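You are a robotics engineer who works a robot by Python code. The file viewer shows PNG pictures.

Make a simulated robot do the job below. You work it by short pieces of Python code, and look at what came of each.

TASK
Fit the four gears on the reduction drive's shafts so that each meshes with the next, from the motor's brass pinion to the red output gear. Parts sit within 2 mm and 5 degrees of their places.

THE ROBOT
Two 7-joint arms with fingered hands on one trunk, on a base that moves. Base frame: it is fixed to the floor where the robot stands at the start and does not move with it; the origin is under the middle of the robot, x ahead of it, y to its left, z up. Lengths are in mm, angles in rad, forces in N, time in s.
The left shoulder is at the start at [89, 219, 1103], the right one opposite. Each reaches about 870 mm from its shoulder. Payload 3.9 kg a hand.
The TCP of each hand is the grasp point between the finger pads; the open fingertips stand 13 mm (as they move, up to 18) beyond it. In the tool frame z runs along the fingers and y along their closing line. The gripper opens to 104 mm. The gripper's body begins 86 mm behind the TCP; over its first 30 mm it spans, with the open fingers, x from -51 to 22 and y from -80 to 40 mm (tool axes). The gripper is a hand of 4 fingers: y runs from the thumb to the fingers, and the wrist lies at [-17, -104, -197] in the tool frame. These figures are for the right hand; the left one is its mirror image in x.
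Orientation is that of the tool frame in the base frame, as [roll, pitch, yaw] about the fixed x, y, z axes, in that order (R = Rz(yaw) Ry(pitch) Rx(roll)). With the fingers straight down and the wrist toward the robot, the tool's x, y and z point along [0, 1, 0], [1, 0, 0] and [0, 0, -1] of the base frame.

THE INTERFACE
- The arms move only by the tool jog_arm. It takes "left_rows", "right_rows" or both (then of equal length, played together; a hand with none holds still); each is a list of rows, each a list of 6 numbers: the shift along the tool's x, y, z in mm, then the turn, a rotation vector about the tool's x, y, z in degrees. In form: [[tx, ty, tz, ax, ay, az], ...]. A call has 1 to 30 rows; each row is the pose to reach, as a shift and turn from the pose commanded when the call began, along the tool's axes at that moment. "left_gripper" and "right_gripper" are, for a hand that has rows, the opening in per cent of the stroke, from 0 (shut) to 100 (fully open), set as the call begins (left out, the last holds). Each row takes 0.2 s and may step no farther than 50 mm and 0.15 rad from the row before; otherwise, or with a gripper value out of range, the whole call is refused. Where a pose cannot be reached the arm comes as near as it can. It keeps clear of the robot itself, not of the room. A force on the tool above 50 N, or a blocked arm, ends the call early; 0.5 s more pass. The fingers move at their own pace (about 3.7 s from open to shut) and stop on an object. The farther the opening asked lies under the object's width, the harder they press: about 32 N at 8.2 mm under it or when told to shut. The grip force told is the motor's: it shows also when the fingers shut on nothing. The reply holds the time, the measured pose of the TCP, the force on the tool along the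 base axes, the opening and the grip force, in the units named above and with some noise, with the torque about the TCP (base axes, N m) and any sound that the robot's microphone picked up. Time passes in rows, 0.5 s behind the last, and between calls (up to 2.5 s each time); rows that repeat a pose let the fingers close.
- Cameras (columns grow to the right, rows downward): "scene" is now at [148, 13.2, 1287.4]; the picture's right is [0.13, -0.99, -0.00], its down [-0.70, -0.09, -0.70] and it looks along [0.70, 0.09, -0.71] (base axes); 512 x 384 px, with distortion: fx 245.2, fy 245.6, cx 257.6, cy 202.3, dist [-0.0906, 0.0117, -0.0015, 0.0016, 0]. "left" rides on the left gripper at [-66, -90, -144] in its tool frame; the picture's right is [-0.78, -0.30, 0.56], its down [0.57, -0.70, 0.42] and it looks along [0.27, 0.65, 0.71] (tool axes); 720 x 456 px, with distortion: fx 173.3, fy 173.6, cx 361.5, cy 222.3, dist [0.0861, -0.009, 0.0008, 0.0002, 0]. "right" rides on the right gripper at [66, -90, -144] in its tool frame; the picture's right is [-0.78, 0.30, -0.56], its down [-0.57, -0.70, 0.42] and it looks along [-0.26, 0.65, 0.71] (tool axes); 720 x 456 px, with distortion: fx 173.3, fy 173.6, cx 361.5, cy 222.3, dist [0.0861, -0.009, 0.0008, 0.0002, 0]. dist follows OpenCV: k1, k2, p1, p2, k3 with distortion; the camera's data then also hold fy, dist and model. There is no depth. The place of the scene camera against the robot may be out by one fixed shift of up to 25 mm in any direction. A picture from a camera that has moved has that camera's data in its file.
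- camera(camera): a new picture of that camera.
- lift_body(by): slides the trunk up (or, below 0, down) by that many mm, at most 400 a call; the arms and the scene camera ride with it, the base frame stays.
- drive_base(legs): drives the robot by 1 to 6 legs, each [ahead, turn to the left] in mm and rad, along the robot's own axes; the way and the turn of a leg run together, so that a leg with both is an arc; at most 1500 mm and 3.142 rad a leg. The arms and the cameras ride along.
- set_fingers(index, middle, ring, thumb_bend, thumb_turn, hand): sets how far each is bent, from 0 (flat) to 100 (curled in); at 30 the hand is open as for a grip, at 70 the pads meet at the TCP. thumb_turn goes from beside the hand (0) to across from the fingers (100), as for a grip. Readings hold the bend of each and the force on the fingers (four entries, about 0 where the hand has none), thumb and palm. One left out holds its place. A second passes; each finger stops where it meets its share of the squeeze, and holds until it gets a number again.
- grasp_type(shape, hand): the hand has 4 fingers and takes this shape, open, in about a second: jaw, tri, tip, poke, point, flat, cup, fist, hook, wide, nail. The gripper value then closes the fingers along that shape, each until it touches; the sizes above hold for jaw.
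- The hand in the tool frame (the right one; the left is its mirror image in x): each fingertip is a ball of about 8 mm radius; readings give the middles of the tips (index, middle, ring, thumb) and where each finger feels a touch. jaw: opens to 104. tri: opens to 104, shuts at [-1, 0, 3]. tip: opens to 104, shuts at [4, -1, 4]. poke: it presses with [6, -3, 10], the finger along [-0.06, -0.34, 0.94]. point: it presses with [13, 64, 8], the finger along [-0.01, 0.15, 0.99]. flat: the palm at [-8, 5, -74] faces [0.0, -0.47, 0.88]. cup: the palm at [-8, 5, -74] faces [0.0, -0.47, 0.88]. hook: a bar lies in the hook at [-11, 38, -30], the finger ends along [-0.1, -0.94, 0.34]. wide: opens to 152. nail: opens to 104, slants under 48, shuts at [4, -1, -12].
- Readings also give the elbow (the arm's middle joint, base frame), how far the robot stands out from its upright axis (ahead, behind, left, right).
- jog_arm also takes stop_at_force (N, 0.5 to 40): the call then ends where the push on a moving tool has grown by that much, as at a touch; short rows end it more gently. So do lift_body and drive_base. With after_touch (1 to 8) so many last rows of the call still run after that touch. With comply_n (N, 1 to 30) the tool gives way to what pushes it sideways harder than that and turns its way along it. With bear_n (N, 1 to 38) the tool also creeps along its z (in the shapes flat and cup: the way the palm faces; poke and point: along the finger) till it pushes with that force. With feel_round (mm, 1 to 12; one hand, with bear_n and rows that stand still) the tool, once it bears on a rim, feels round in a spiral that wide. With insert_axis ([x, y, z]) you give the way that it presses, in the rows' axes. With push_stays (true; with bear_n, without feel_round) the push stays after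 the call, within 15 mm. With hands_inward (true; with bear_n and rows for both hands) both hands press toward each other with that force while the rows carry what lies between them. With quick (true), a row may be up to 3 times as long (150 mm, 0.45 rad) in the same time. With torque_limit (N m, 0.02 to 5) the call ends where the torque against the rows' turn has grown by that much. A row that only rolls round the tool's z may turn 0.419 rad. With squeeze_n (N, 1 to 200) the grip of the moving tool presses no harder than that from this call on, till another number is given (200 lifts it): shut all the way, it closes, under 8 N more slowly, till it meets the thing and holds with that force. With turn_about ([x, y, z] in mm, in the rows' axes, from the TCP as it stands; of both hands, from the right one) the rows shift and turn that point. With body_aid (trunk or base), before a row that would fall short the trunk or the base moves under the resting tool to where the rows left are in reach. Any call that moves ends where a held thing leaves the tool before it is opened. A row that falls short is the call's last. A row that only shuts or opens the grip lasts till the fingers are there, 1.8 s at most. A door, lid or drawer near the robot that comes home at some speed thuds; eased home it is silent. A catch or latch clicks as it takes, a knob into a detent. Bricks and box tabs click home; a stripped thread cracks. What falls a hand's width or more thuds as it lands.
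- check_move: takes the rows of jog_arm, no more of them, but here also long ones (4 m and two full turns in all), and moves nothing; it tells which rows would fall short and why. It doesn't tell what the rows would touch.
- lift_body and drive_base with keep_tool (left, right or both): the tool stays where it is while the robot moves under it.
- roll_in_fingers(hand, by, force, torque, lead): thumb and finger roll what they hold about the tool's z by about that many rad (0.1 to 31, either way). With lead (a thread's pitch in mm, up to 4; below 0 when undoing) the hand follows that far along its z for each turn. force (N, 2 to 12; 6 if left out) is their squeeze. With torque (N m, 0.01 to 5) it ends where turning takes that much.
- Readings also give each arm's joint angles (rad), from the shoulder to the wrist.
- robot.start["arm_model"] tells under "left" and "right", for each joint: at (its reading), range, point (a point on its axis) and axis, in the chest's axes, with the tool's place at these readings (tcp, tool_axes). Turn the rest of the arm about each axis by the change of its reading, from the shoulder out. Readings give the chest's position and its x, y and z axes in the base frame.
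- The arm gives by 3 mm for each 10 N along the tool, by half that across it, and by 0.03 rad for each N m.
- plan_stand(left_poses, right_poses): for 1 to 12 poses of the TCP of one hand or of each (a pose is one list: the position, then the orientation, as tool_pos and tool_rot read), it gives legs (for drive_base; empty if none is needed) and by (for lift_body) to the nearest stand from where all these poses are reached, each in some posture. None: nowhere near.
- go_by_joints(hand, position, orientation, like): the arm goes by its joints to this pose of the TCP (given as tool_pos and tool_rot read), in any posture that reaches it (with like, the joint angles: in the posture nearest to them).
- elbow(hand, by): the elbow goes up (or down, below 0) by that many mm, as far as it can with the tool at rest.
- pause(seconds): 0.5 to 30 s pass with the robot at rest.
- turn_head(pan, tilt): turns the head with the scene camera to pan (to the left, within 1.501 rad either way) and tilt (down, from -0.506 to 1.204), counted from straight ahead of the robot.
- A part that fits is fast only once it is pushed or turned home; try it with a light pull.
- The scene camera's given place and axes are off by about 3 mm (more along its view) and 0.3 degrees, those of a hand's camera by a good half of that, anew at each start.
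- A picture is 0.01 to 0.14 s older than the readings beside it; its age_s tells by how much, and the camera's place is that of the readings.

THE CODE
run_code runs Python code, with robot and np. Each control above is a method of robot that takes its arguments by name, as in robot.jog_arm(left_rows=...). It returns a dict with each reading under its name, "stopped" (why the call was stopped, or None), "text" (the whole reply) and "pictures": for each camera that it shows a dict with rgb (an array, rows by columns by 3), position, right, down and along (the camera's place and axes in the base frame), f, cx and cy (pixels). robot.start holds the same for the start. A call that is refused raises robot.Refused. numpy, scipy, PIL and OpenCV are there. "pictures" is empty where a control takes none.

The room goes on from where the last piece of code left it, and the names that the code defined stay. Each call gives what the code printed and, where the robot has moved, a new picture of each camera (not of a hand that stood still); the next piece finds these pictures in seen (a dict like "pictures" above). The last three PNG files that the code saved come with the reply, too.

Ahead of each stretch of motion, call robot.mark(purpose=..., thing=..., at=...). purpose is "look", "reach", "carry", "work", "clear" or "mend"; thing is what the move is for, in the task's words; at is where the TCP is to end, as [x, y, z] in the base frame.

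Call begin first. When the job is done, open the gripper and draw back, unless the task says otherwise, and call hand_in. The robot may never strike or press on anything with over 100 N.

Request:
begin()

```text
The code runs in /workdir/runs/start0.
time_s: 0.0
left_tool_pos: [587.0, 154.5, 1143.4]
left_tool_rot: [3.141, 0.001, 1.572]
left_wrist_force: [0.1, -0.4, -0.4]
left_moment: [0.0, -0.02, 0.01]
left_grip_width: 103.8
left_gripper_force: 0.1
left_shape: jaw
left_bend: [30.0, 30.0, 30.0, 30.0, 98.0]
left_finger forces: [0.0, 0.0, 0.0, 0.1, 0.0, 0.0]
left_fingertips: [[-11.7, 59.1, 3.5], [10.8, 59.6, 3.7], [35.5, 59.6, 0.3], [0.1, -59.8, 1.4]]
left_joint angles: [1.204, 0.777, -0.379, 1.883, 0.946, -2.011, 0.866]
left_elbow: [345.2, 356.5, 1071.8]
right_tool_pos: [508.0, -216.9, 1170.0]
right_tool_rot: [-3.141, 0.001, 1.571]
right_wrist_force: [0.0, -0.3, -0.5]
right_moment: [0.0, -0.01, 0.01]
right_grip_width: 103.9
right_gripper_force: 0.1
right_shape: jaw
right_bend: [30.0, 30.0, 30.0, 30.0, 98.0]
right_finger forces: [0.0, 0.0, 0.0, 0.0, 0.0, 0.0]
right_fingertips: [[12.1, 59.7, 3.1], [-11.1, 59.6, 3.6], [-34.1, 58.7, 0.1], [0.4, -60.4, 1.3]]
right_joint angles: [1.183, 1.304, -0.346, 2.133, 1.438, -1.85, 0.983]
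right_elbow: [250.5, -453.9, 1141.2]
trunk travel left (down, up): [-543.0, 397.0]
robot x, y, heading: [3.4, 1.7, 0.001]
stands out: [664.0, 235.0, 434.0, 534.0]
chest position: [0.0, -0.9, 1090.5]
chest axes: [[1.0, 0.0, -0.0002], [0.0, 1.0, 0.0], [0.0002, 0.0, 1.0]]
head pan, tilt: [0.134, 0.791]
at 0 s; pictures: scene, right, left
```

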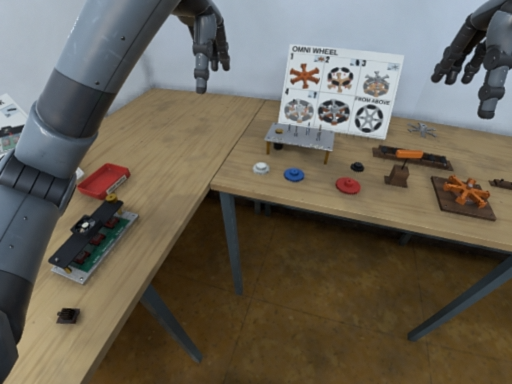

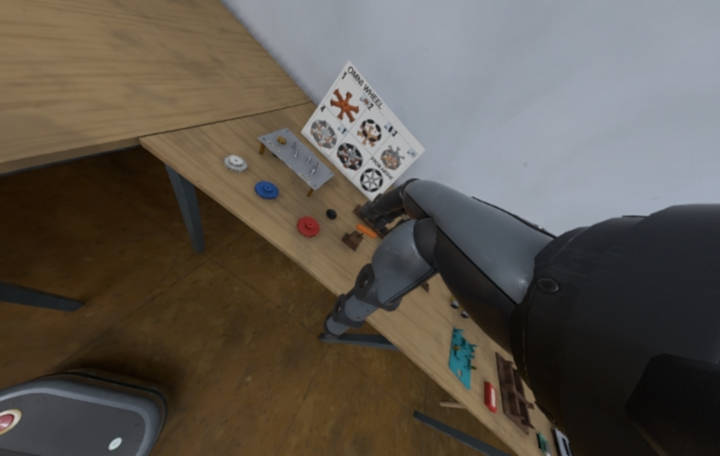

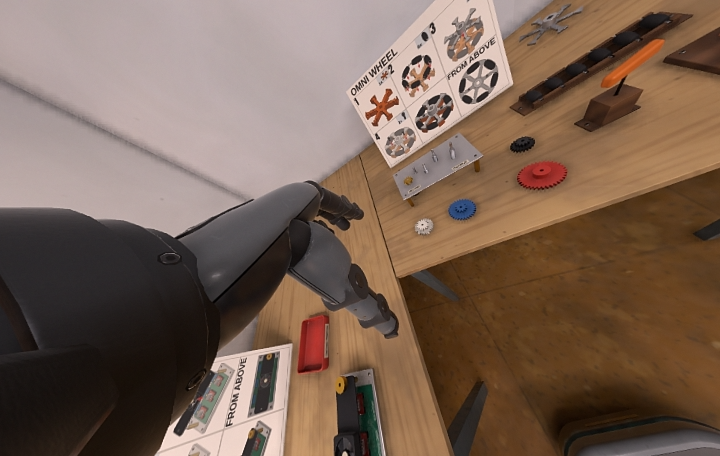

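```python
import cv2, json
from PIL import Image
S=robot.start
print(S.keys())
for k,p in S['pictures'].items():
    print(k,{a:(b if a!='rgb' else b.shape) for a,b in p.items()})
print(S['arm_model'])
def crop(p,x0,y0,x1,y1,s,name):
    im=p['rgb'] if isinstance(p,dict) else p
    c=cv2.resize(np.ascontiguousarray(im[y0:y1,x0:x1]),None,fx=s,fy=s,interpolation=cv2.INTER_CUBIC)
    Image.fromarray(np.clip(c,0,255).astype(np.uint8)).save(name)
crop(S['pictures']['scene'],240,110,380,205,8,'a.png')
crop(S['pictures']['left'],380,120,580,250,6,'b.png')
crop(S['pictures']['right'],210,115,360,245,7,'c.png')
```

```text
dict_keys(['stopped', 'text', 'time_s', 'left_tool_pos', 'left_tool_rot', 'left_wrist_force', 'left_moment', 'left_grip_width', 'left_gripper_force', 'left_shape', 'left_bend', 'left_finger forces', 'left_fingertips', 'left_joint angles', 'left_elbow', 'right_tool_pos', 'right_tool_rot', 'right_wrist_force', 'right_moment', 'right_grip_width', 'right_gripper_force', 'right_shape', 'right_bend', 'right_finger forces', 'right_fingertips', 'right_joint angles', 'right_elbow', 'trunk travel left (down, up)', 'robot x, y, heading', 'stands out', 'chest position', 'chest axes', 'head pan, tilt', 'pictures', 'arm_model'])
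scene {'position': array([ 148. ,   13.2, 1287.4]), 'right': array([ 1.335e-01, -9.910e-01, -1.000e-04]), 'down': array([-0.7048, -0.0949, -0.7031]), 'along': array([ 0.6968,  0.0939, -0.7111]), 'f': 245.2, 'cx': 257.6, 'cy': 202.3, 'fy': 245.6, 'dist': array([-0.0906,  0.0117, -0.0015,  0.0016,  0.    ]), 'model': 'radial', 'age_s': 0.101, 'rgb': (384, 512, 3)}
right {'position': array([ 417.5, -153.3, 1314. ]), 'right': array([ 0.2964, -0.7758,  0.5572]), 'down': array([-0.7007, -0.573 , -0.4251]), 'along': array([ 0.649 , -0.2644, -0.7134]), 'f': 173.3, 'cx': 361.5, 'cy': 222.3, 'fy': 173.6, 'dist': array([ 0.0861, -0.009 ,  0.0008,  0.0002,  0.    ]), 'model': 'radial', 'age_s': 0.113, 'rgb': (456, 720, 3)}
left {'position': array([ 496.3,   88.6, 1287.8]), 'right': array([-0.2972, -0.7761, -0.5562]), 'down': array([-0.702 ,  0.5724, -0.4236]), 'along': array([ 0.6471,  0.2645, -0.715 ]), 'f': 173.3, 'cx': 361.5, 'cy': 222.3, 'fy': 173.6, 'dist': array([ 0.0861, -0.009 ,  0.0008,  0.0002,  0.    ]), 'model': 'radial', 'age_s': 0.123, 'rgb': (456, 720, 3)}
{'left': {'at': [1.20463, 0.77597, -0.37943, 1.88269, 0.94649, -2.0101, 0.86638], 'range': [[-1.15192, 2.96706], [-0.40143, 2.56563], [-2.56563, 2.56563], [0.03491, 2.51327], [-2.86234, 2.86234], [-2.00713, 2.00713], [-3.00197, 3.00197]], 'point': [[69.8, 153.6, 0.1], [89.0, 219.2, 12.7], [161.0, 265.3, -1.9], [343.6, 356.5, -16.0], [394.8, 291.4, 60.9], [481.5, 171.5, 249.6], [514.6, 171.5, 205.7]], 'axis': [[0.0001, -0.9554, -0.2955], [0.3579, -0.2759, 0.8921], [-0.8299, -0.5318, 0.1685], [0.2649, -0.6415, -0.72], [-0.2127, 0.6894, -0.6925], [-0.6082, -0.6481, -0.4583], [-0.6017, -0.0002, 0.7987]], 'slides': [False, False, False, False, False, False, False], 'tcp': [586.0, 154.7, 53.0], 'tool_axes': [[-0.0006, 1.0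, -0.0002], [1.0, 0.0006, -0.0002], [-0.0002, -0.0002, -1.0]]}, 'right': {'at': [1.18368, 1.30289, -0.34627, 2.13332, 1.43763, -1.85092, 0.98332], 'range': [[-1.15192, 2.96706], [-0.40143, 2.56563], [-2.56563, 2.56563], [0.03491, 2.51327], [-2.86234, 2.86234], [-2.00713, 2.00713], [-3.00197, 3.00197]], 'point': [[69.8, -153.5, 0.1], [88.8, -219.2, 12.3], [132.0, -294.3, 17.1], [251.3, -457.6, 48.4], [301.9, -385.8, 119.6], [402.8, -234.5, 276.0], [435.9, -234.5, 232.1]], 'axis': [[-0.0001, -0.9553, 0.2956], [-0.3773, -0.2737, -0.8847], [0.4981, -0.8654, 0.0553], [-0.6064, -0.302, 0.7356], [0.2588, 0.7998, 0.5417], [0.6647, -0.5543, 0.5009], [0.602, 0.0004, -0.7985]], 'slides': [False, False, False, False, False, False, False], 'tcp': [507.3, -217.7, 79.5], 'tool_axes': [[-0.0002, 1.0, 0.0003], [1.0, 0.0002, 0.0002], [0.0002, 0.0003, -1.0]]}}
at 0 s; pictures: a.png, b.png, c.png
```

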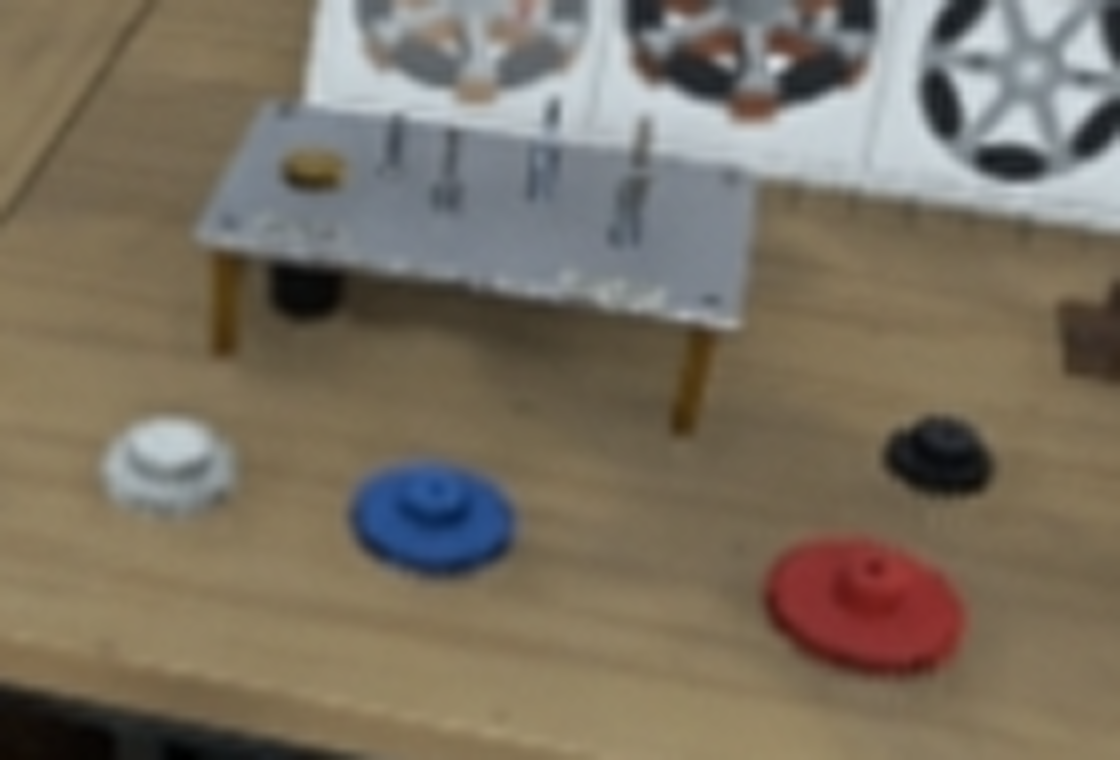

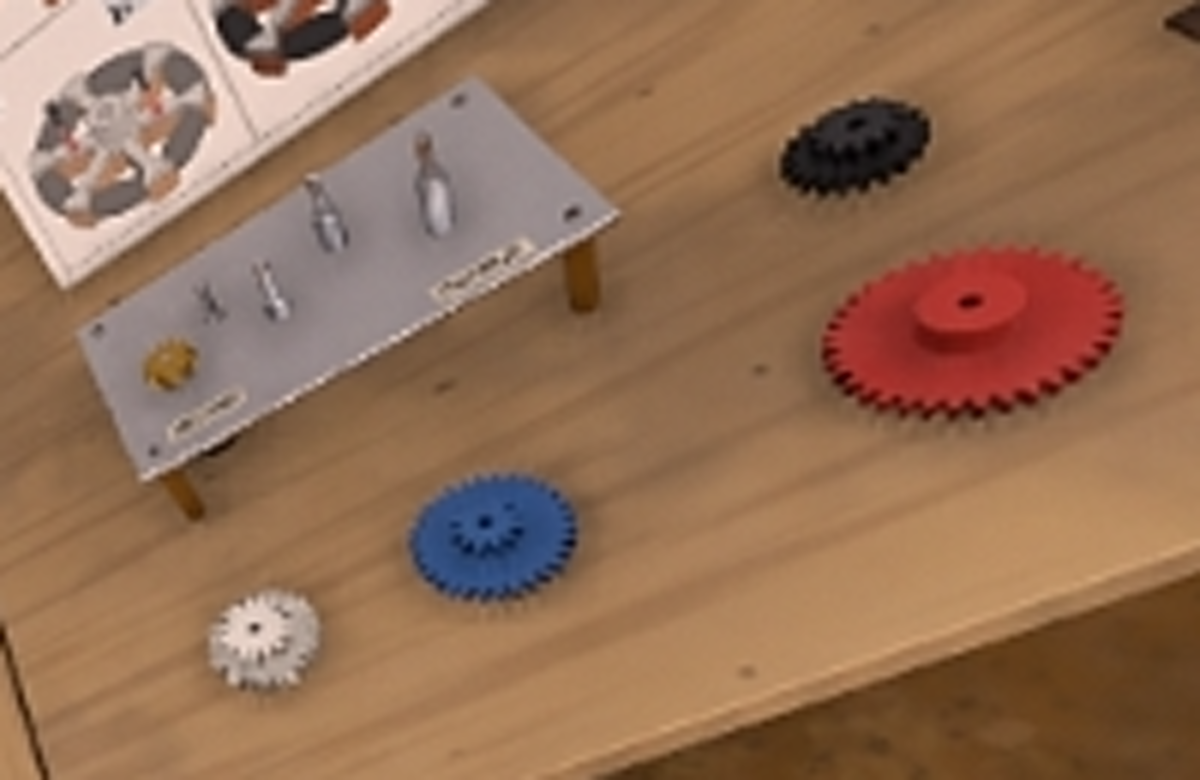

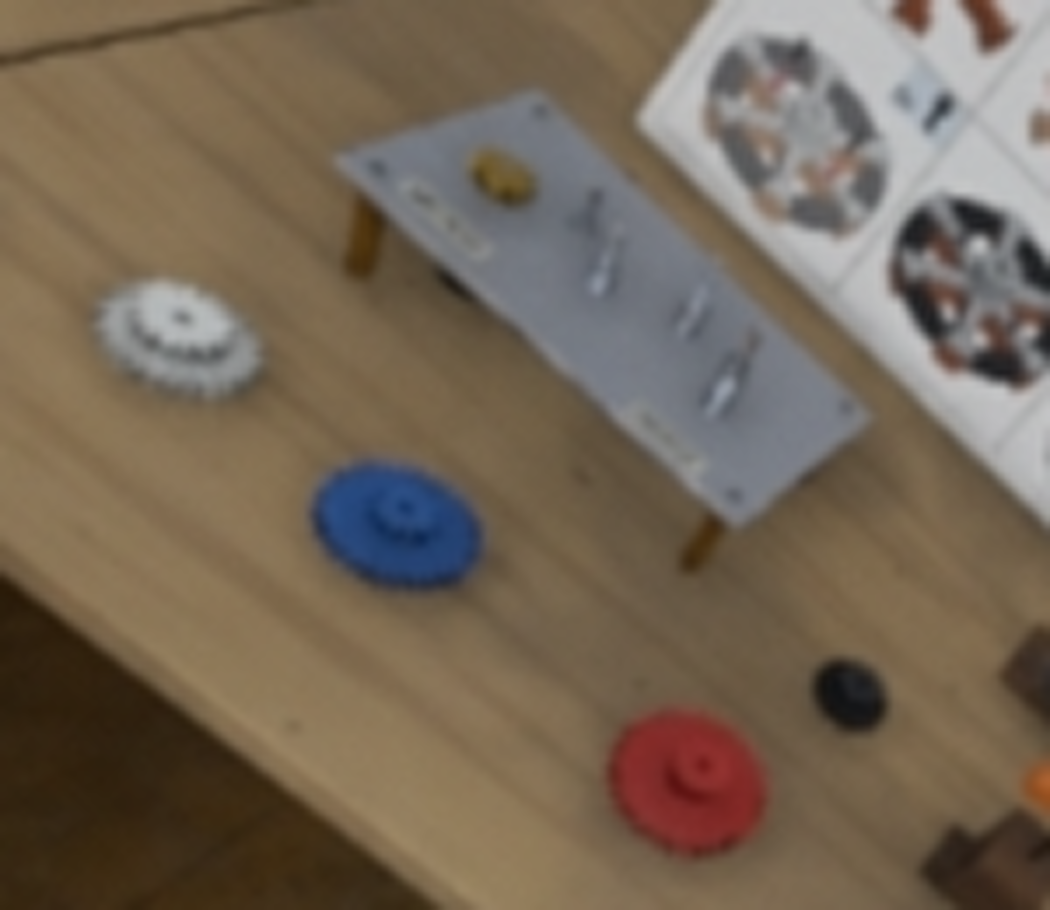

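```python
from scipy.spatial.transform import Rotation as Rot
from scipy.optimize import least_squares
np.set_printoptions(precision=2,suppress=True,linewidth=160)
def camR(p):
    R=np.array([p['right'],p['down'],p['along']],float)
    u,s,vt=np.linalg.svd(R); return u@vt
def proj(p,X):
    X=np.atleast_2d(np.array(X,float))
    c=(X-p['position'])@camR(p).T
    x=c[:,0]/c[:,2]; y=c[:,1]/c[:,2]
    k1,k2,p1,p2,k3=p['dist']; r2=x*x+y*y
    f=1+k1*r2+k2*r2**2+k3*r2**3
    xd=x*f+2*p1*x*y+p2*(r2+2*x*x); yd=y*f+p1*(r2+2*y*y)+2*p2*x*y
    return np.stack([p['f']*xd+p['cx'],p['fy']*yd+p['cy']],1)
def ray(p,uv):
    xd=(uv[0]-p['cx'])/p['f']; yd=(uv[1]-p['cy'])/p['fy']
    k1,k2,p1,p2,k3=p['dist']; x,y=xd,yd
    for i in range(100):
        r2=x*x+y*y; f=1+k1*r2+k2*r2**2+k3*r2**3
        x=0.5*x+0.5*(xd-2*p1*x*y-p2*(r2+2*x*x))/f; y=0.5*y+0.5*(yd-p1*(r2+2*y*y)-2*p2*x*y)/f
    d=camR(p).T@np.array([x,y,1.]); return d/np.linalg.norm(d)
def onz(p,uv,z):
    d=ray(p,uv); return p['position']+d*(z-p['position'][2])/d[2]
def tri(obs):
    A=np.zeros((3,3));b=np.zeros(3)
    for p,uv in obs:
        d=ray(p,uv);M=np.eye(3)-np.outer(d,d);A+=M;b+=M@p['position']
    X=np.linalg.solve(A,b)
    return X,[ (proj(p,X)[0]-uv).round(2).tolist() for p,uv in obs]
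def uc(u,v,x0,y0,s): return np.array([x0+(u+0.5)/s-0.5,y0+(v+0.5)/s-0.5])
P0=S['pictures']
sc=lambda u,v:(P0['scene'],uc(u,v,240,110,8))
le=lambda u,v:(P0['left'],uc(u,v,380,120,6))
ri=lambda u,v:(P0['right'],uc(u,v,210,115,7))
F={'white':[sc(168,438),le(254,628),ri(182,317)],
'blue':[sc(436,489),le(485,522),ri(407,508)],
'red':[sc(877,567),le(970,301),ri(702,766)],
'black':[sc(944,433),le(856,123),ri(857,690)],
'pinion':[sc(313,163),le(168,360),ri(505,172)],
'cFL':[sc(195,238),le(142,478),ri(336,160)],
'cFR':[sc(742,324),le(620,211),ri(738,526)],
'cBR':[sc(757,175),le(472,76),ri(873,415)],
'cBL':[sc(268,100),le(77,331),ri(540,90)],
's4top':[sc(645,118),le(421,135),ri(755,330)],
's3top':[sc(555,97),le(312,177),ri(715,262)],
's2top':[sc(452,128),le(259,262),ri(620,228)],
's1top':[sc(397,115),le(203,285),ri(597,190)],
'legFL':[sc(224,352),le(194,515),ri(358,272)],
'legFR':[sc(683,430),le(586,307),ri(690,568)],
}
for k,o in F.items():
    print(k,*tri(o),'| hands',*tri(o[1:]))
def avg(cam,n=6):
    ps=[robot.camera(camera=cam)['pictures'][cam] for i in range(n)]
    q=dict(ps[-1]); q['rgb']=np.mean([p['rgb'].astype(np.float32) for p in ps],0)
    for k in ['position','right','down','along']: q[k]=np.mean([p[k] for p in ps],0)
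    q['spread']=np.std([p['position'] for p in ps],0)
    return q
A0={c:avg(c,8) for c in ['scene','left','right']}
for c in A0: print(A0[c]['position'],A0[c]['spread'])
crop(A0['left'],385,125,495,210,11,'b.png')
crop(A0['scene'],255,115,345,175,13,'a.png')
```

```text
white [769.91  88.94 823.28] [[-0.41, 0.06], [0.36, -0.25], [0.09, -0.06]] | hands [771.35  90.16 820.79] [[-0.0, -0.0], [-0.0, 0.0]]
blue [753.96 -16.   821.43] [[-0.66, 0.06], [0.5, -0.53], [0.07, 0.13]] | hands [755.2  -14.91 819.13] [[-0.08, -0.17], [-0.14, 0.1]]
red [ 724.83 -177.02  825.41] [[-1.21, 0.12], [1.28, -0.78], [0.4, 0.18]] | hands [ 725.85 -175.78  823.34] [[-0.01, -0.02], [-0.01, 0.01]]
black [ 819.64 -218.6   820.34] [[-0.8, 0.33], [1.22, -0.24], [0.51, -0.37]] | hands [ 821.75 -218.57  816.71] [[0.27, 0.55], [0.3, -0.29]]
pinion [898.23  44.55 876.66] [[-0.48, -0.09], [0.22, -0.36], [0.05, 0.3]] | hands [899.02  45.51 876.03] [[-0.09, -0.17], [-0.13, 0.13]]
cFL [853.8   89.16 863.5 ] [[-0.53, -0.1], [0.41, -0.1], [0.29, 0.09]] | hands [854.86  90.37 862.46] [[0.05, 0.1], [0.09, -0.08]]
cFR [ 820.13 -127.09  863.89] [[-1.27, -0.06], [0.92, -0.73], [0.41, 0.42]] | hands [ 820.8  -125.21  863.16] [[-0.05, -0.1], [-0.06, 0.06]]
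cBR [ 942.02 -144.86  862.83] [[-0.97, -0.1], [0.42, -0.87], [0.1, 0.58]] | hands [ 942.16 -143.14  862.85] [[-0.19, -0.44], [-0.26, 0.26]]
cBL [971.65  69.98 866.33] [[-0.56, -0.09], [0.22, -0.51], [-0.02, 0.39]] | hands [973.26  71.33 865.07] [[-0.14, -0.27], [-0.21, 0.22]]
s4top [869.87 -83.69 921.7 ] [[-0.77, -0.01], [0.49, -0.55], [0.21, 0.29]] | hands [870.59 -82.55 921.  ] [[-0.06, -0.13], [-0.08, 0.08]]
s3top [901.21 -50.1  912.02] [[-0.93, -0.01], [0.63, -0.52], [0.32, 0.24]] | hands [902.61 -48.63 910.73] [[-0.01, -0.02], [-0.01, 0.01]]
s2top [888.61 -11.02 902.1 ] [[-0.53, -0.12], [0.25, -0.35], [0.11, 0.34]] | hands [888.93 -10.12 901.99] [[-0.08, -0.16], [-0.11, 0.11]]
s1top [909.08  10.97 894.13] [[-0.39, 0.29], [0.25, -0.66], [-0.13, -0.06]] | hands [912.13  11.84 890.72] [[-0.11, -0.23], [-0.16, 0.17]]
legFL [862.63  77.54 802.45] [[-0.82, 0.03], [0.58, -0.54], [0.12, 0.09]] | hands [865.91  79.87 798.12] [[-0.05, -0.11], [-0.1, 0.07]]
legFR [ 832.91 -117.18  801.99] [[-1.01, 0.13], [0.74, -0.84], [0.16, 0.22]] | hands [ 834.83 -115.97  799.02] [[-0.11, -0.23], [-0.15, 0.13]]
[ 148.    13.2 1287.4] [0. 0. 0.]
[ 496.3   88.6 1287.8] [0. 0. 0.]
[ 417.5 -153.3 1314. ] [0. 0. 0.]
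at 0 s; pictures: b.png, a.png
```

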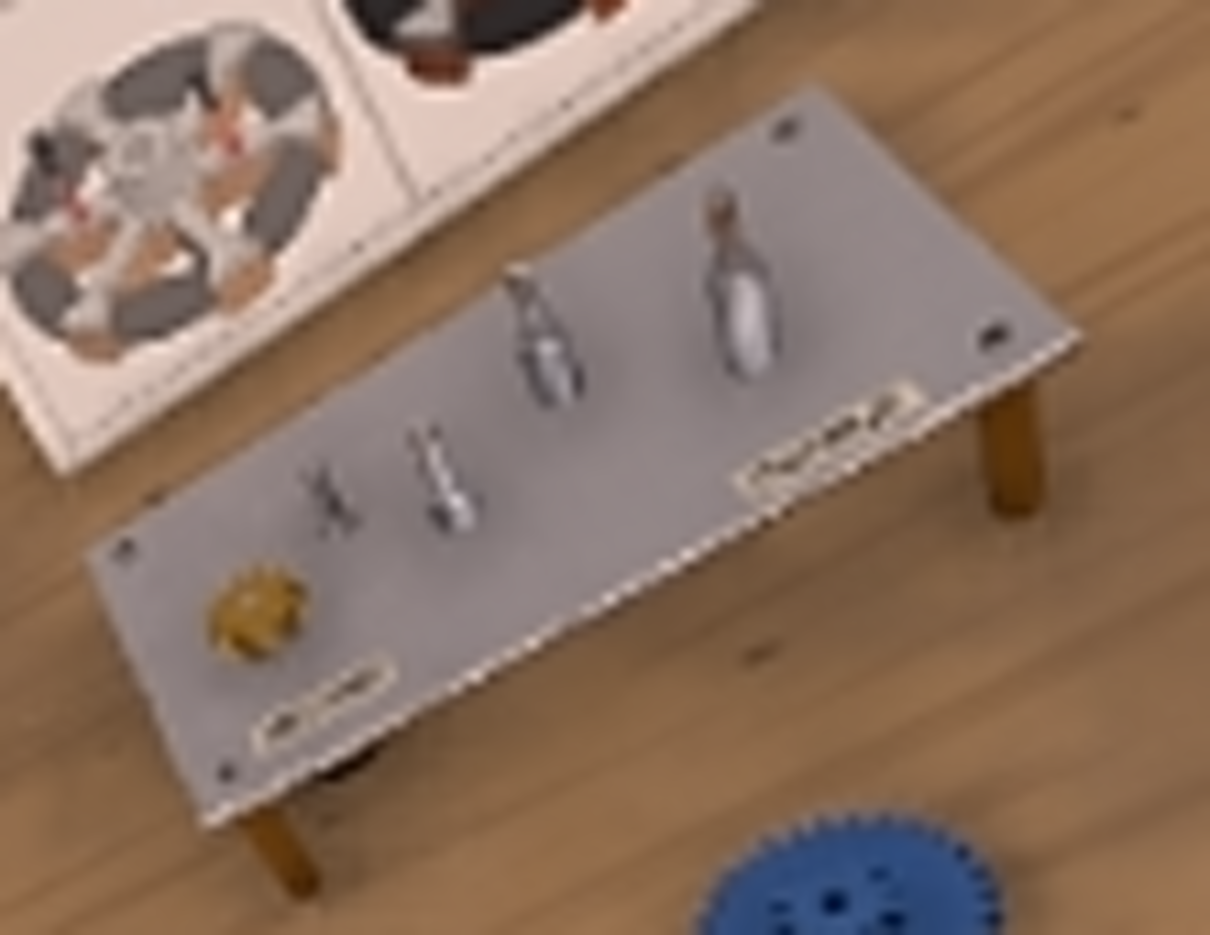

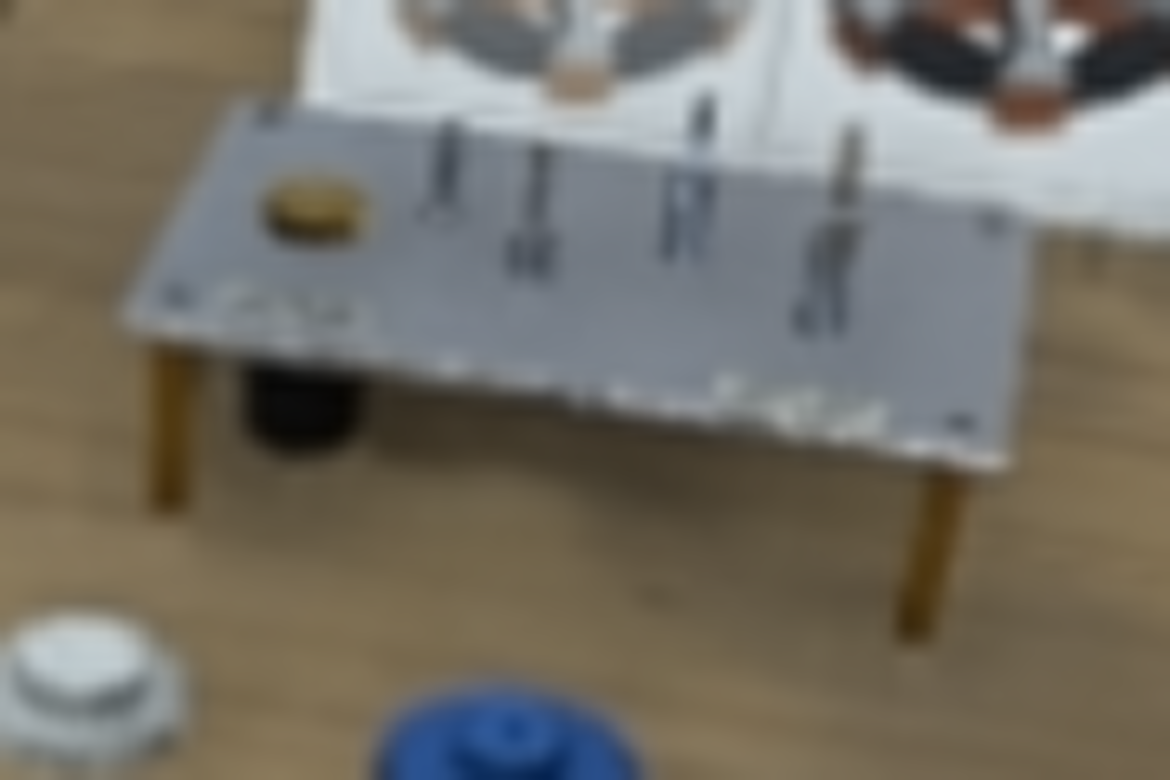

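```python
def ortho(p,c,z,half,s):
    # picture: up = +x, right = -y
    n=int(2*half*s); g=(np.arange(n)+0.5)/s-half
    U,V=np.meshgrid(g,g)
    X=np.stack([c[0]-V.ravel(),c[1]-U.ravel(),np.full(U.size,z)],1)
    uv=proj(p,X).astype(np.float32)
    im=cv2.remap(p['rgb'].astype(np.float32),uv[:,0].reshape(n,n),uv[:,1].reshape(n,n),cv2.INTER_CUBIC)
    return np.clip(im,0,255).astype(np.uint8)
G={'white':[771.3,90.2],'blue':[755.2,-14.9],'black':[821.7,-218.6],'red':[725.9,-175.8]}
rows=[]
for z in [810,820]:
    r=[]
    for k,c in G.items():
        im=ortho(A0['left'],c,z,50,4.5)
        if k=='black': im=(255*(im/255.)**0.5).astype(np.uint8)
        im=np.ascontiguousarray(im)
        for t in range(-40,41,10):
            cv2.line(im,(int(225+t*4.5),0),(int(225+t*4.5),10),(255,255,0)); cv2.line(im,(0,int(225+t*4.5)),(10,int(225+t*4.5)),(255,255,0))
        r.append(im)
    rows.append(np.hstack(r))
Image.fromarray(np.vstack(rows)).save('a.png')
Image.fromarray(np.hstack([ortho(A0[c],[897,-25],863.5,130,3) for c in ['left','right']])).save('b.png')
Image.fromarray(ortho(A0['scene'],[600,0],802,700,0.8)).save('c.png')
```

```text
at 0 s; pictures: a.png, b.png, c.png
```

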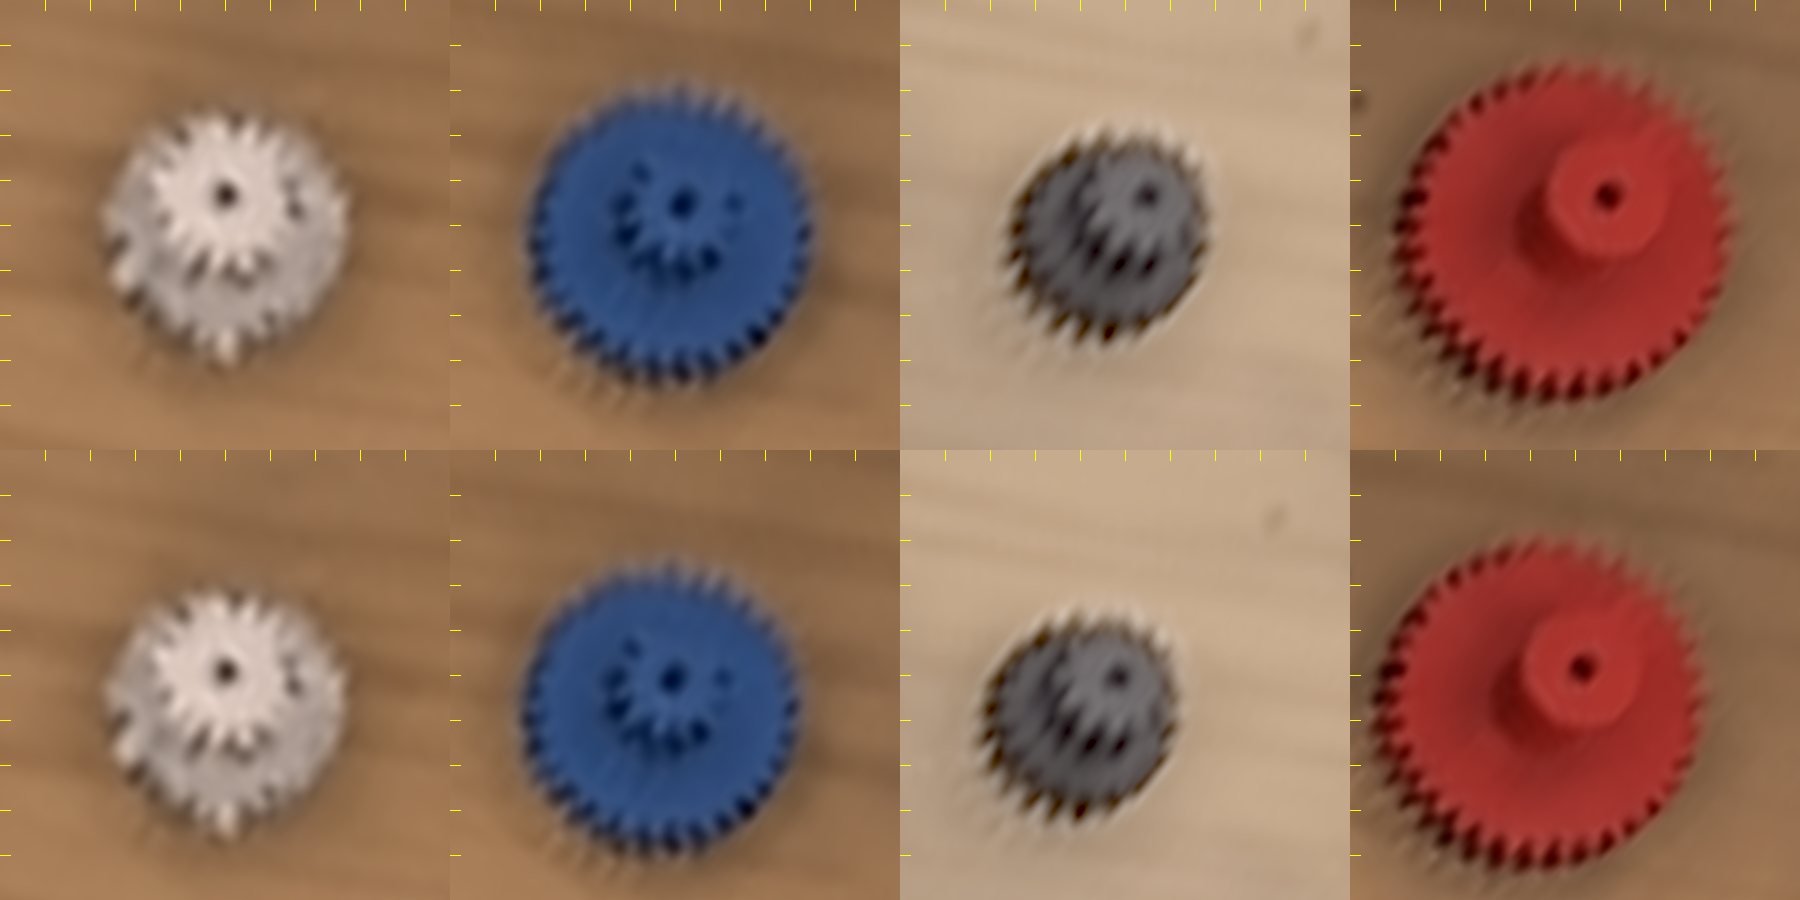

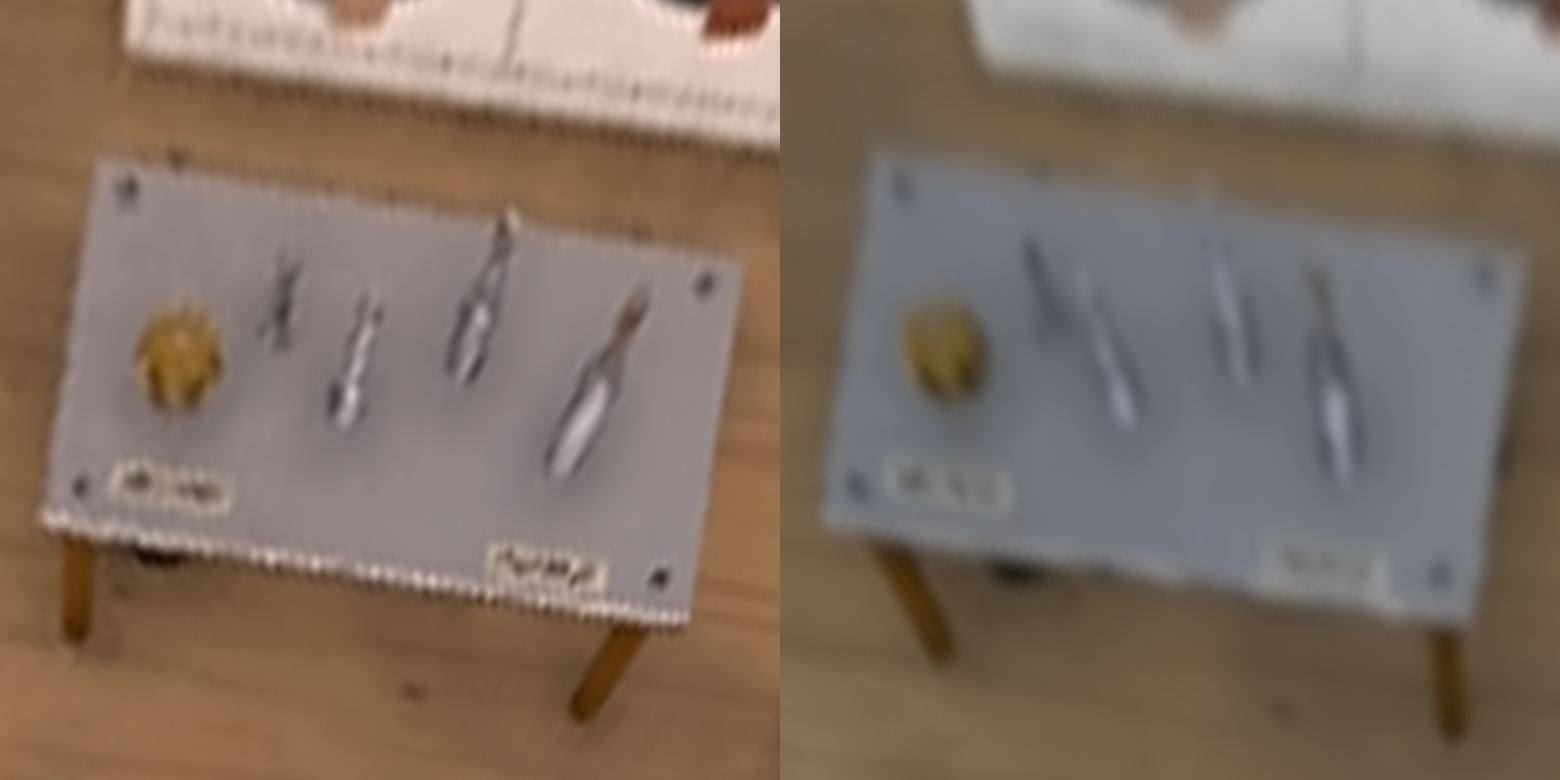

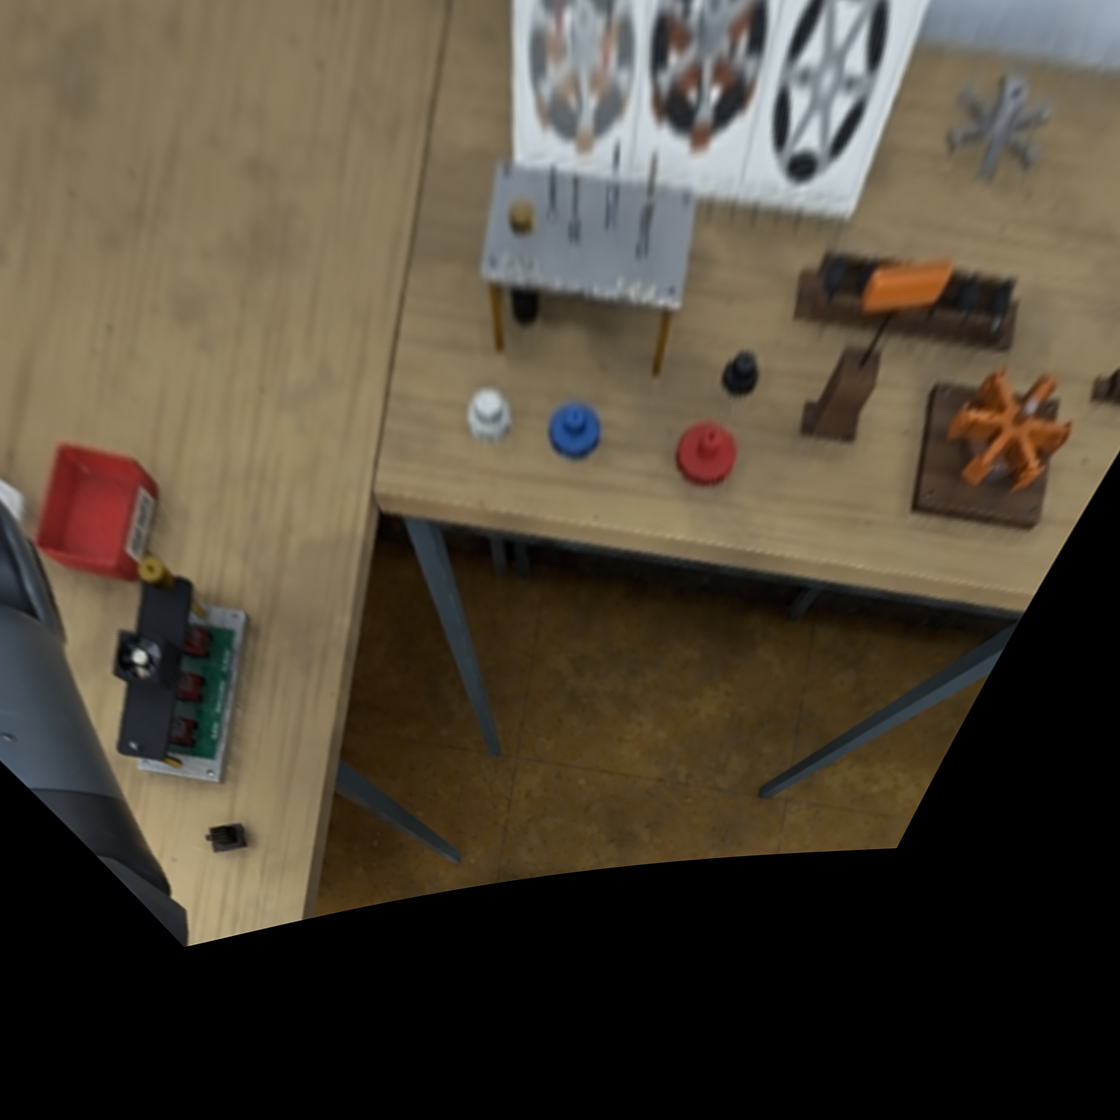

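```python
def Rtool(phi):
    return Rot.from_euler('xyz',[np.pi,0,np.pi/2+np.radians(phi)]).as_matrix()
def rpy(phi): return [np.pi,0,np.pi/2+np.radians(phi)]
pts=[[771,90,822],[914,11,886],[822,-219,822],[889,-10,896],[755,-15,822],[903,-50,906],[726,-176,822],[872,-83,916],[914,11,960],[822,-219,960]]
for phi in [-15,-25]:
    r=robot.plan_stand(left_poses=[p+rpy(phi) for p in pts]); print(r['text'] if isinstance(r,dict) else r)
AM=S['arm_model']['left']
def fk(q):
    R=np.eye(3);t=np.zeros(3);P=[]
    for i in range(7):
        a=np.array(AM['axis'][i]);a/=np.linalg.norm(a);p=np.array(AM['point'][i])
        P.append(R@p+t)
        Ri=Rot.from_rotvec(a*(q[i]-AM['at'][i])).as_matrix()
        t=R@(p-Ri@p)+t;R=R@Ri
    return R@np.array(AM['tcp'])+t,R@np.array(AM['tool_axes']).T,P
rng=np.array(AM['range'])
def ik(p,R,q0):
    def f(q):
        pp,RR,_=fk(q)
        return np.r_[pp-p,300*Rot.from_matrix(RR@R.T).as_rotvec(),0.5*(q-q0)]
    s=least_squares(f,np.clip(q0,rng[:,0]+.01,rng[:,1]-.01),bounds=(rng[:,0],rng[:,1]))
    return s.x,np.linalg.norm(s.fun[:6])
for bx,by,h in [(250,-25,-0.2),(280,-40,-0.3)]:
    Rb=Rot.from_euler('z',h).as_matrix(); print(bx,by,h)
    for p in pts:
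        q,e=ik(Rb.T@(np.array(p)-[bx,by,1090.5]),Rb.T@Rtool(-20),np.array(AM['at']))
        print(p,q,round(e,1),Rb@fk(q)[2][3]+[bx,by,1090.5])
# table height from knots
for o in [[sc(520,404),le(445,386),ri(582,474)],[sc(498,717),le(748,671),ri(293,725)],[le(760,370),ri(638,683)]]:
    print(tri(o))
```

```text
legs: [[0.0, -0.588], [270.4, 0.0], [0.0, 0.588]]
by: 0.0
legs: [[0.0, -0.588], [270.4, 0.0], [0.0, 0.588]]
by: 0.0
250 -25 -0.2
[771, 90, 822] [ 0.08  0.91 -0.35  2.38  0.52 -1.38  0.7 ] 0.0 [454.64 387.34 908.64]
[914, 11, 886] [ 0.72  0.78 -0.57  1.85  0.69 -1.42  0.69] 0.0 [597.88 302.07 957.07]
[822, -219, 822] [ 0.95  0.34 -1.03  1.64  0.42 -1.45  1.12] 0.0 [625.05 158.18 945.44]
[889, -10, 896] [ 0.73  0.77 -0.6   1.93  0.67 -1.48  0.76] 0.0 [599.76 298.22 956.6 ]
[755, -15, 822] [ 0.43  0.87 -0.76  2.33  0.4  -1.48  1.01] 0.0 [533.68 346.47 920.6 ]
[903, -50, 906] [ 0.85  0.69 -0.67  1.82  0.66 -1.48  0.79] 0.0 [621.67 264.62 967.75]
[726, -176, 822] [ 0.81  0.48 -1.1   2.04  0.33 -1.63  1.27] 0.0 [606.38 210.04 921.67]
[872, -83, 916] [ 0.88  0.65 -0.72  1.88  0.63 -1.56  0.88] 0.0 [627.29 249.95 968.98]
[914, 11, 960] [ 0.84  0.79 -0.5   1.86  0.78 -1.56  0.67] 0.0 [618.47 292.19 985.01]
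[822, -219, 960] [ 1.16  0.36 -0.87  1.7   0.62 -1.68  1.08] 0.0 [ 653.53  140.82 1007.82]
280 -40 -0.3
[771, 90, 822] [-0.2   0.51 -0.08  2.51  0.33 -1.56  0.37] 0.0 [422.23 294.17 836.9 ]
[914, 11, 886] [ 0.47  0.9  -0.38  2.07  0.68 -1.48  0.71] 0.0 [612.97 306.9  941.46]
[822, -219, 822] [ 0.82  0.5  -0.99  1.88  0.38 -1.55  1.19] 0.0 [664.09 164.39 930.47]
[889, -10, 896] [ 0.49  0.89 -0.41  2.15  0.66 -1.54  0.79] 0.0 [616.91 302.52 941.91]
[755, -15, 822] [ 0.17  0.98 -0.61  2.51  0.34 -1.49  1.04] 0.0 [544.11 350.98 922.84]
[903, -50, 906] [ 0.64  0.84 -0.52  2.05  0.66 -1.55  0.83] 0.0 [645.42 272.91 953.74]
[726, -176, 822] [ 0.69  0.61 -1.08  2.24  0.28 -1.72  1.34] 0.0 [643.75 208.41 914.01]
[872, -83, 916] [ 0.7   0.8  -0.59  2.11  0.63 -1.63  0.94] 0.0 [655.23 256.44 955.58]
[914, 11, 960] [ 0.61  0.89 -0.29  2.08  0.79 -1.64  0.69] 0.0 [639.25 292.6  963.55]
[822, -219, 960] [ 1.04  0.51 -0.81  1.94  0.61 -1.8   1.16] 0.0 [697.45 139.21 989.72]
(array([838.49, -51.06, 805.05]), [[-0.43, -0.03], [0.16, -0.48], [-0.06, 0.29]])
(array([653.61, -43.2 , 801.42]), [[-0.6, -0.19], [0.39, -0.17], [0.28, 0.32]])
(array([ 757.7 , -131.07,  801.87]), [[-0.07, -0.13], [-0.09, 0.07]])
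at 0 s; pictures: scene
```

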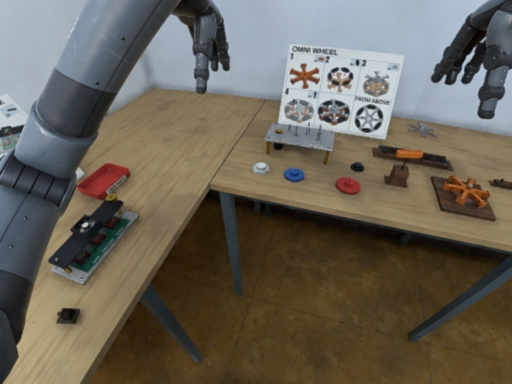

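```python
for bx,by,h,dz in [(205,-85,-0.4,0),(205,-85,-0.4,60),(200,-60,-0.45,0),(200,-60,-0.45,60),(180,-80,-0.45,40)]:
    Rb=Rot.from_euler('z',h).as_matrix(); print(bx,by,h,dz)
    o=np.array([bx,by,1090.5+dz])
    for p in pts:
        q,e=ik(Rb.T@(np.array(p)-o),Rb.T@Rtool(-20),np.array(AM['at']))
        print(p,q,round(e,1),Rb@fk(q)[2][3]+o)
ims=[ortho(A0[c],[300,0],280,600,0.6) for c in ['left','right']]
Image.fromarray((255*(np.hstack(ims)/255.)**0.6).astype(np.uint8)).save('a.png')
```

```text
205 -85 -0.4 0
[771, 90, 822] [ 0.68  2.08 -1.31  2.39  0.6  -0.46  1.35] 0.0 [ 459.11  338.7  1207.98]
[914, 11, 886] [ 0.39  0.93 -0.15  1.87  0.76 -1.41  0.49] 0.0 [557.21 247.14 943.34]
[822, -219, 822] [ 0.69  0.69 -0.78  1.86  0.44 -1.45  1.04] 0.0 [601.61 146.77 933.21]
[889, -10, 896] [ 0.38  0.92 -0.16  1.96  0.73 -1.47  0.56] 0.0 [555.39 245.78 939.62]
[755, -15, 822] [-0.06  0.83 -0.17  2.38  0.45 -1.45  0.7 ] 0.0 [449.15 282.46 890.52]
[903, -50, 906] [ 0.53  0.92 -0.3   1.89  0.73 -1.46  0.63] 0.0 [582.69 225.85 957.51]
[726, -176, 822] [ 0.5   0.83 -0.8   2.25  0.36 -1.58  1.18] 0.0 [568.39 204.58 920.64]
[872, -83, 916] [ 0.56  0.91 -0.35  1.98  0.7  -1.53  0.74] 0.0 [587.43 217.76 957.1 ]
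[914, 11, 960] [ 0.53  0.95 -0.09  1.87  0.83 -1.57  0.47] 0.0 [581.75 235.85 966.87]
[822, -219, 960] [ 0.91  0.71 -0.63  1.92  0.65 -1.71  0.99] 0.0 [635.45 124.25 985.98]
205 -85 -0.4 60
[771, 90, 822] [ 0.34  1.92 -1.11  2.26  0.31 -0.45  1.57] 0.0 [ 486.19  341.07 1231.  ]
[914, 11, 886] [ 0.32  0.92 -0.22  1.83  0.7  -1.26  0.51] 0.0 [541.61 253.68 991.54]
[822, -219, 822] [ 0.63  0.67 -0.85  1.78  0.35 -1.32  1.06] 0.0 [587.05 148.55 974.65]
[889, -10, 896] [ 0.3   0.92 -0.24  1.93  0.66 -1.32  0.58] 0.0 [537.86 254.22 988.02]
[755, -15, 822] [-0.13  0.88 -0.29  2.29  0.35 -1.25  0.76] 0.0 [436.07 295.59 957.86]
[903, -50, 906] [ 0.45  0.91 -0.37  1.86  0.66 -1.33  0.65] 0.0 [ 566.89  232.88 1001.61]
[726, -176, 822] [ 0.42  0.81 -0.88  2.16  0.24 -1.44  1.2 ] 0.0 [551.11 210.36 965.78]
[872, -83, 916] [ 0.47  0.9  -0.42  1.96  0.62 -1.4   0.76] 0.0 [ 570.4   226.74 1000.55]
[914, 11, 960] [ 0.41  0.93 -0.13  1.87  0.77 -1.44  0.48] 0.0 [ 561.52  245.21 1006.94]
[822, -219, 960] [ 0.8   0.71 -0.7   1.92  0.56 -1.6   1.01] 0.0 [ 621.02  136.8  1020.84]
200 -60 -0.45 0
[771, 90, 822] [ 0.69  2.09 -1.33  2.41  0.56 -0.49  1.42] 0.0 [ 472.41  350.75 1209.69]
[914, 11, 886] [ 0.37  0.93 -0.13  1.87  0.73 -1.42  0.52] 0.0 [565.22 257.11 942.17]
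[822, -219, 822] [ 0.7   0.69 -0.78  1.83  0.44 -1.45  1.06] 0.0 [609.23 150.22 935.02]
[889, -10, 896] [ 0.37  0.92 -0.15  1.97  0.71 -1.48  0.59] 0.0 [564.24 255.21 939.01]
[755, -15, 822] [-0.06  0.84 -0.18  2.38  0.42 -1.46  0.75] 0.0 [464.04 295.04 891.69]
[903, -50, 906] [ 0.52  0.93 -0.29  1.89  0.72 -1.47  0.66] 0.0 [591.32 234.42 957.87]
[726, -176, 822] [ 0.51  0.82 -0.79  2.22  0.35 -1.59  1.2 ] 0.0 [579.93 206.78 921.12]
[872, -83, 916] [ 0.56  0.91 -0.35  1.97  0.69 -1.54  0.77] 0.0 [596.67 225.1  958.04]
[914, 11, 960] [ 0.51  0.95 -0.07  1.87  0.81 -1.58  0.5 ] 0.0 [589.6  244.93 965.78]
[822, -219, 960] [ 0.91  0.72 -0.63  1.89  0.64 -1.71  1.01] 0.0 [641.32 127.3  988.19]
200 -60 -0.45 60
[771, 90, 822] [-0.32  0.64  0.1   2.27  0.47 -1.27  0.36] 0.0 [377.63 293.86 925.18]
[914, 11, 886] [ 0.3   0.92 -0.21  1.83  0.68 -1.27  0.54] 0.0 [549.69 264.35 990.46]
[822, -219, 822] [ 0.64  0.66 -0.84  1.75  0.35 -1.33  1.09] 0.0 [595.05 152.25 976.37]
[889, -10, 896] [ 0.29  0.92 -0.22  1.93  0.64 -1.33  0.62] 0.0 [546.92 264.33 987.36]
[755, -15, 822] [-0.12  0.88 -0.3   2.29  0.33 -1.27  0.82] 0.0 [451.52 308.29 958.39]
[903, -50, 906] [ 0.44  0.92 -0.36  1.86  0.64 -1.34  0.69] 0.0 [ 575.84  241.96 1001.88]
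[726, -176, 822] [ 0.44  0.8  -0.88  2.13  0.24 -1.46  1.23] 0.0 [563.16 213.12 965.92]
[872, -83, 916] [ 0.47  0.9  -0.42  1.95  0.61 -1.41  0.79] 0.0 [ 580.14  234.55 1001.26]
[914, 11, 960] [ 0.4   0.93 -0.12  1.88  0.75 -1.45  0.52] 0.0 [ 569.51  255.   1005.76]
[822, -219, 960] [ 0.81  0.71 -0.69  1.89  0.55 -1.6   1.03] 0.0 [ 627.78  139.98 1022.87]
180 -80 -0.45 40
[771, 90, 822] [ 0.51  1.99 -1.25  2.25  0.42 -0.41  1.51] 0.0 [ 472.44  330.45 1228.69]
[914, 11, 886] [ 0.34  0.94 -0.16  1.77  0.73 -1.3   0.47] 0.0 [538.36 242.11 978.48]
[822, -219, 822] [ 0.64  0.71 -0.77  1.76  0.41 -1.34  1.03] 0.0 [578.45 143.15 964.13]
[889, -10, 896] [ 0.32  0.92 -0.16  1.88  0.7  -1.36  0.54] 0.0 [534.3  242.21 973.68]
[755, -15, 822] [-0.12  0.83 -0.18  2.27  0.4  -1.32  0.69] 0.0 [428.76 280.98 929.91]
[903, -50, 906] [ 0.47  0.93 -0.3   1.8   0.7  -1.35  0.61] 0.0 [561.62 221.88 989.99]
[726, -176, 822] [ 0.42  0.84 -0.78  2.16  0.3  -1.46  1.16] 0.0 [542.37 206.21 953.25]
[872, -83, 916] [ 0.49  0.92 -0.35  1.91  0.66 -1.42  0.72] 0.0 [564.17 216.05 988.34]
[914, 11, 960] [ 0.45  0.95 -0.08  1.8   0.79 -1.47  0.45] 0.0 [558.88 232.95 997.18]
[822, -219, 960] [ 0.82  0.75 -0.63  1.87  0.6  -1.61  0.97] 0.0 [ 610.76  128.82 1011.61]
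at 0 s; pictures: a.png
```

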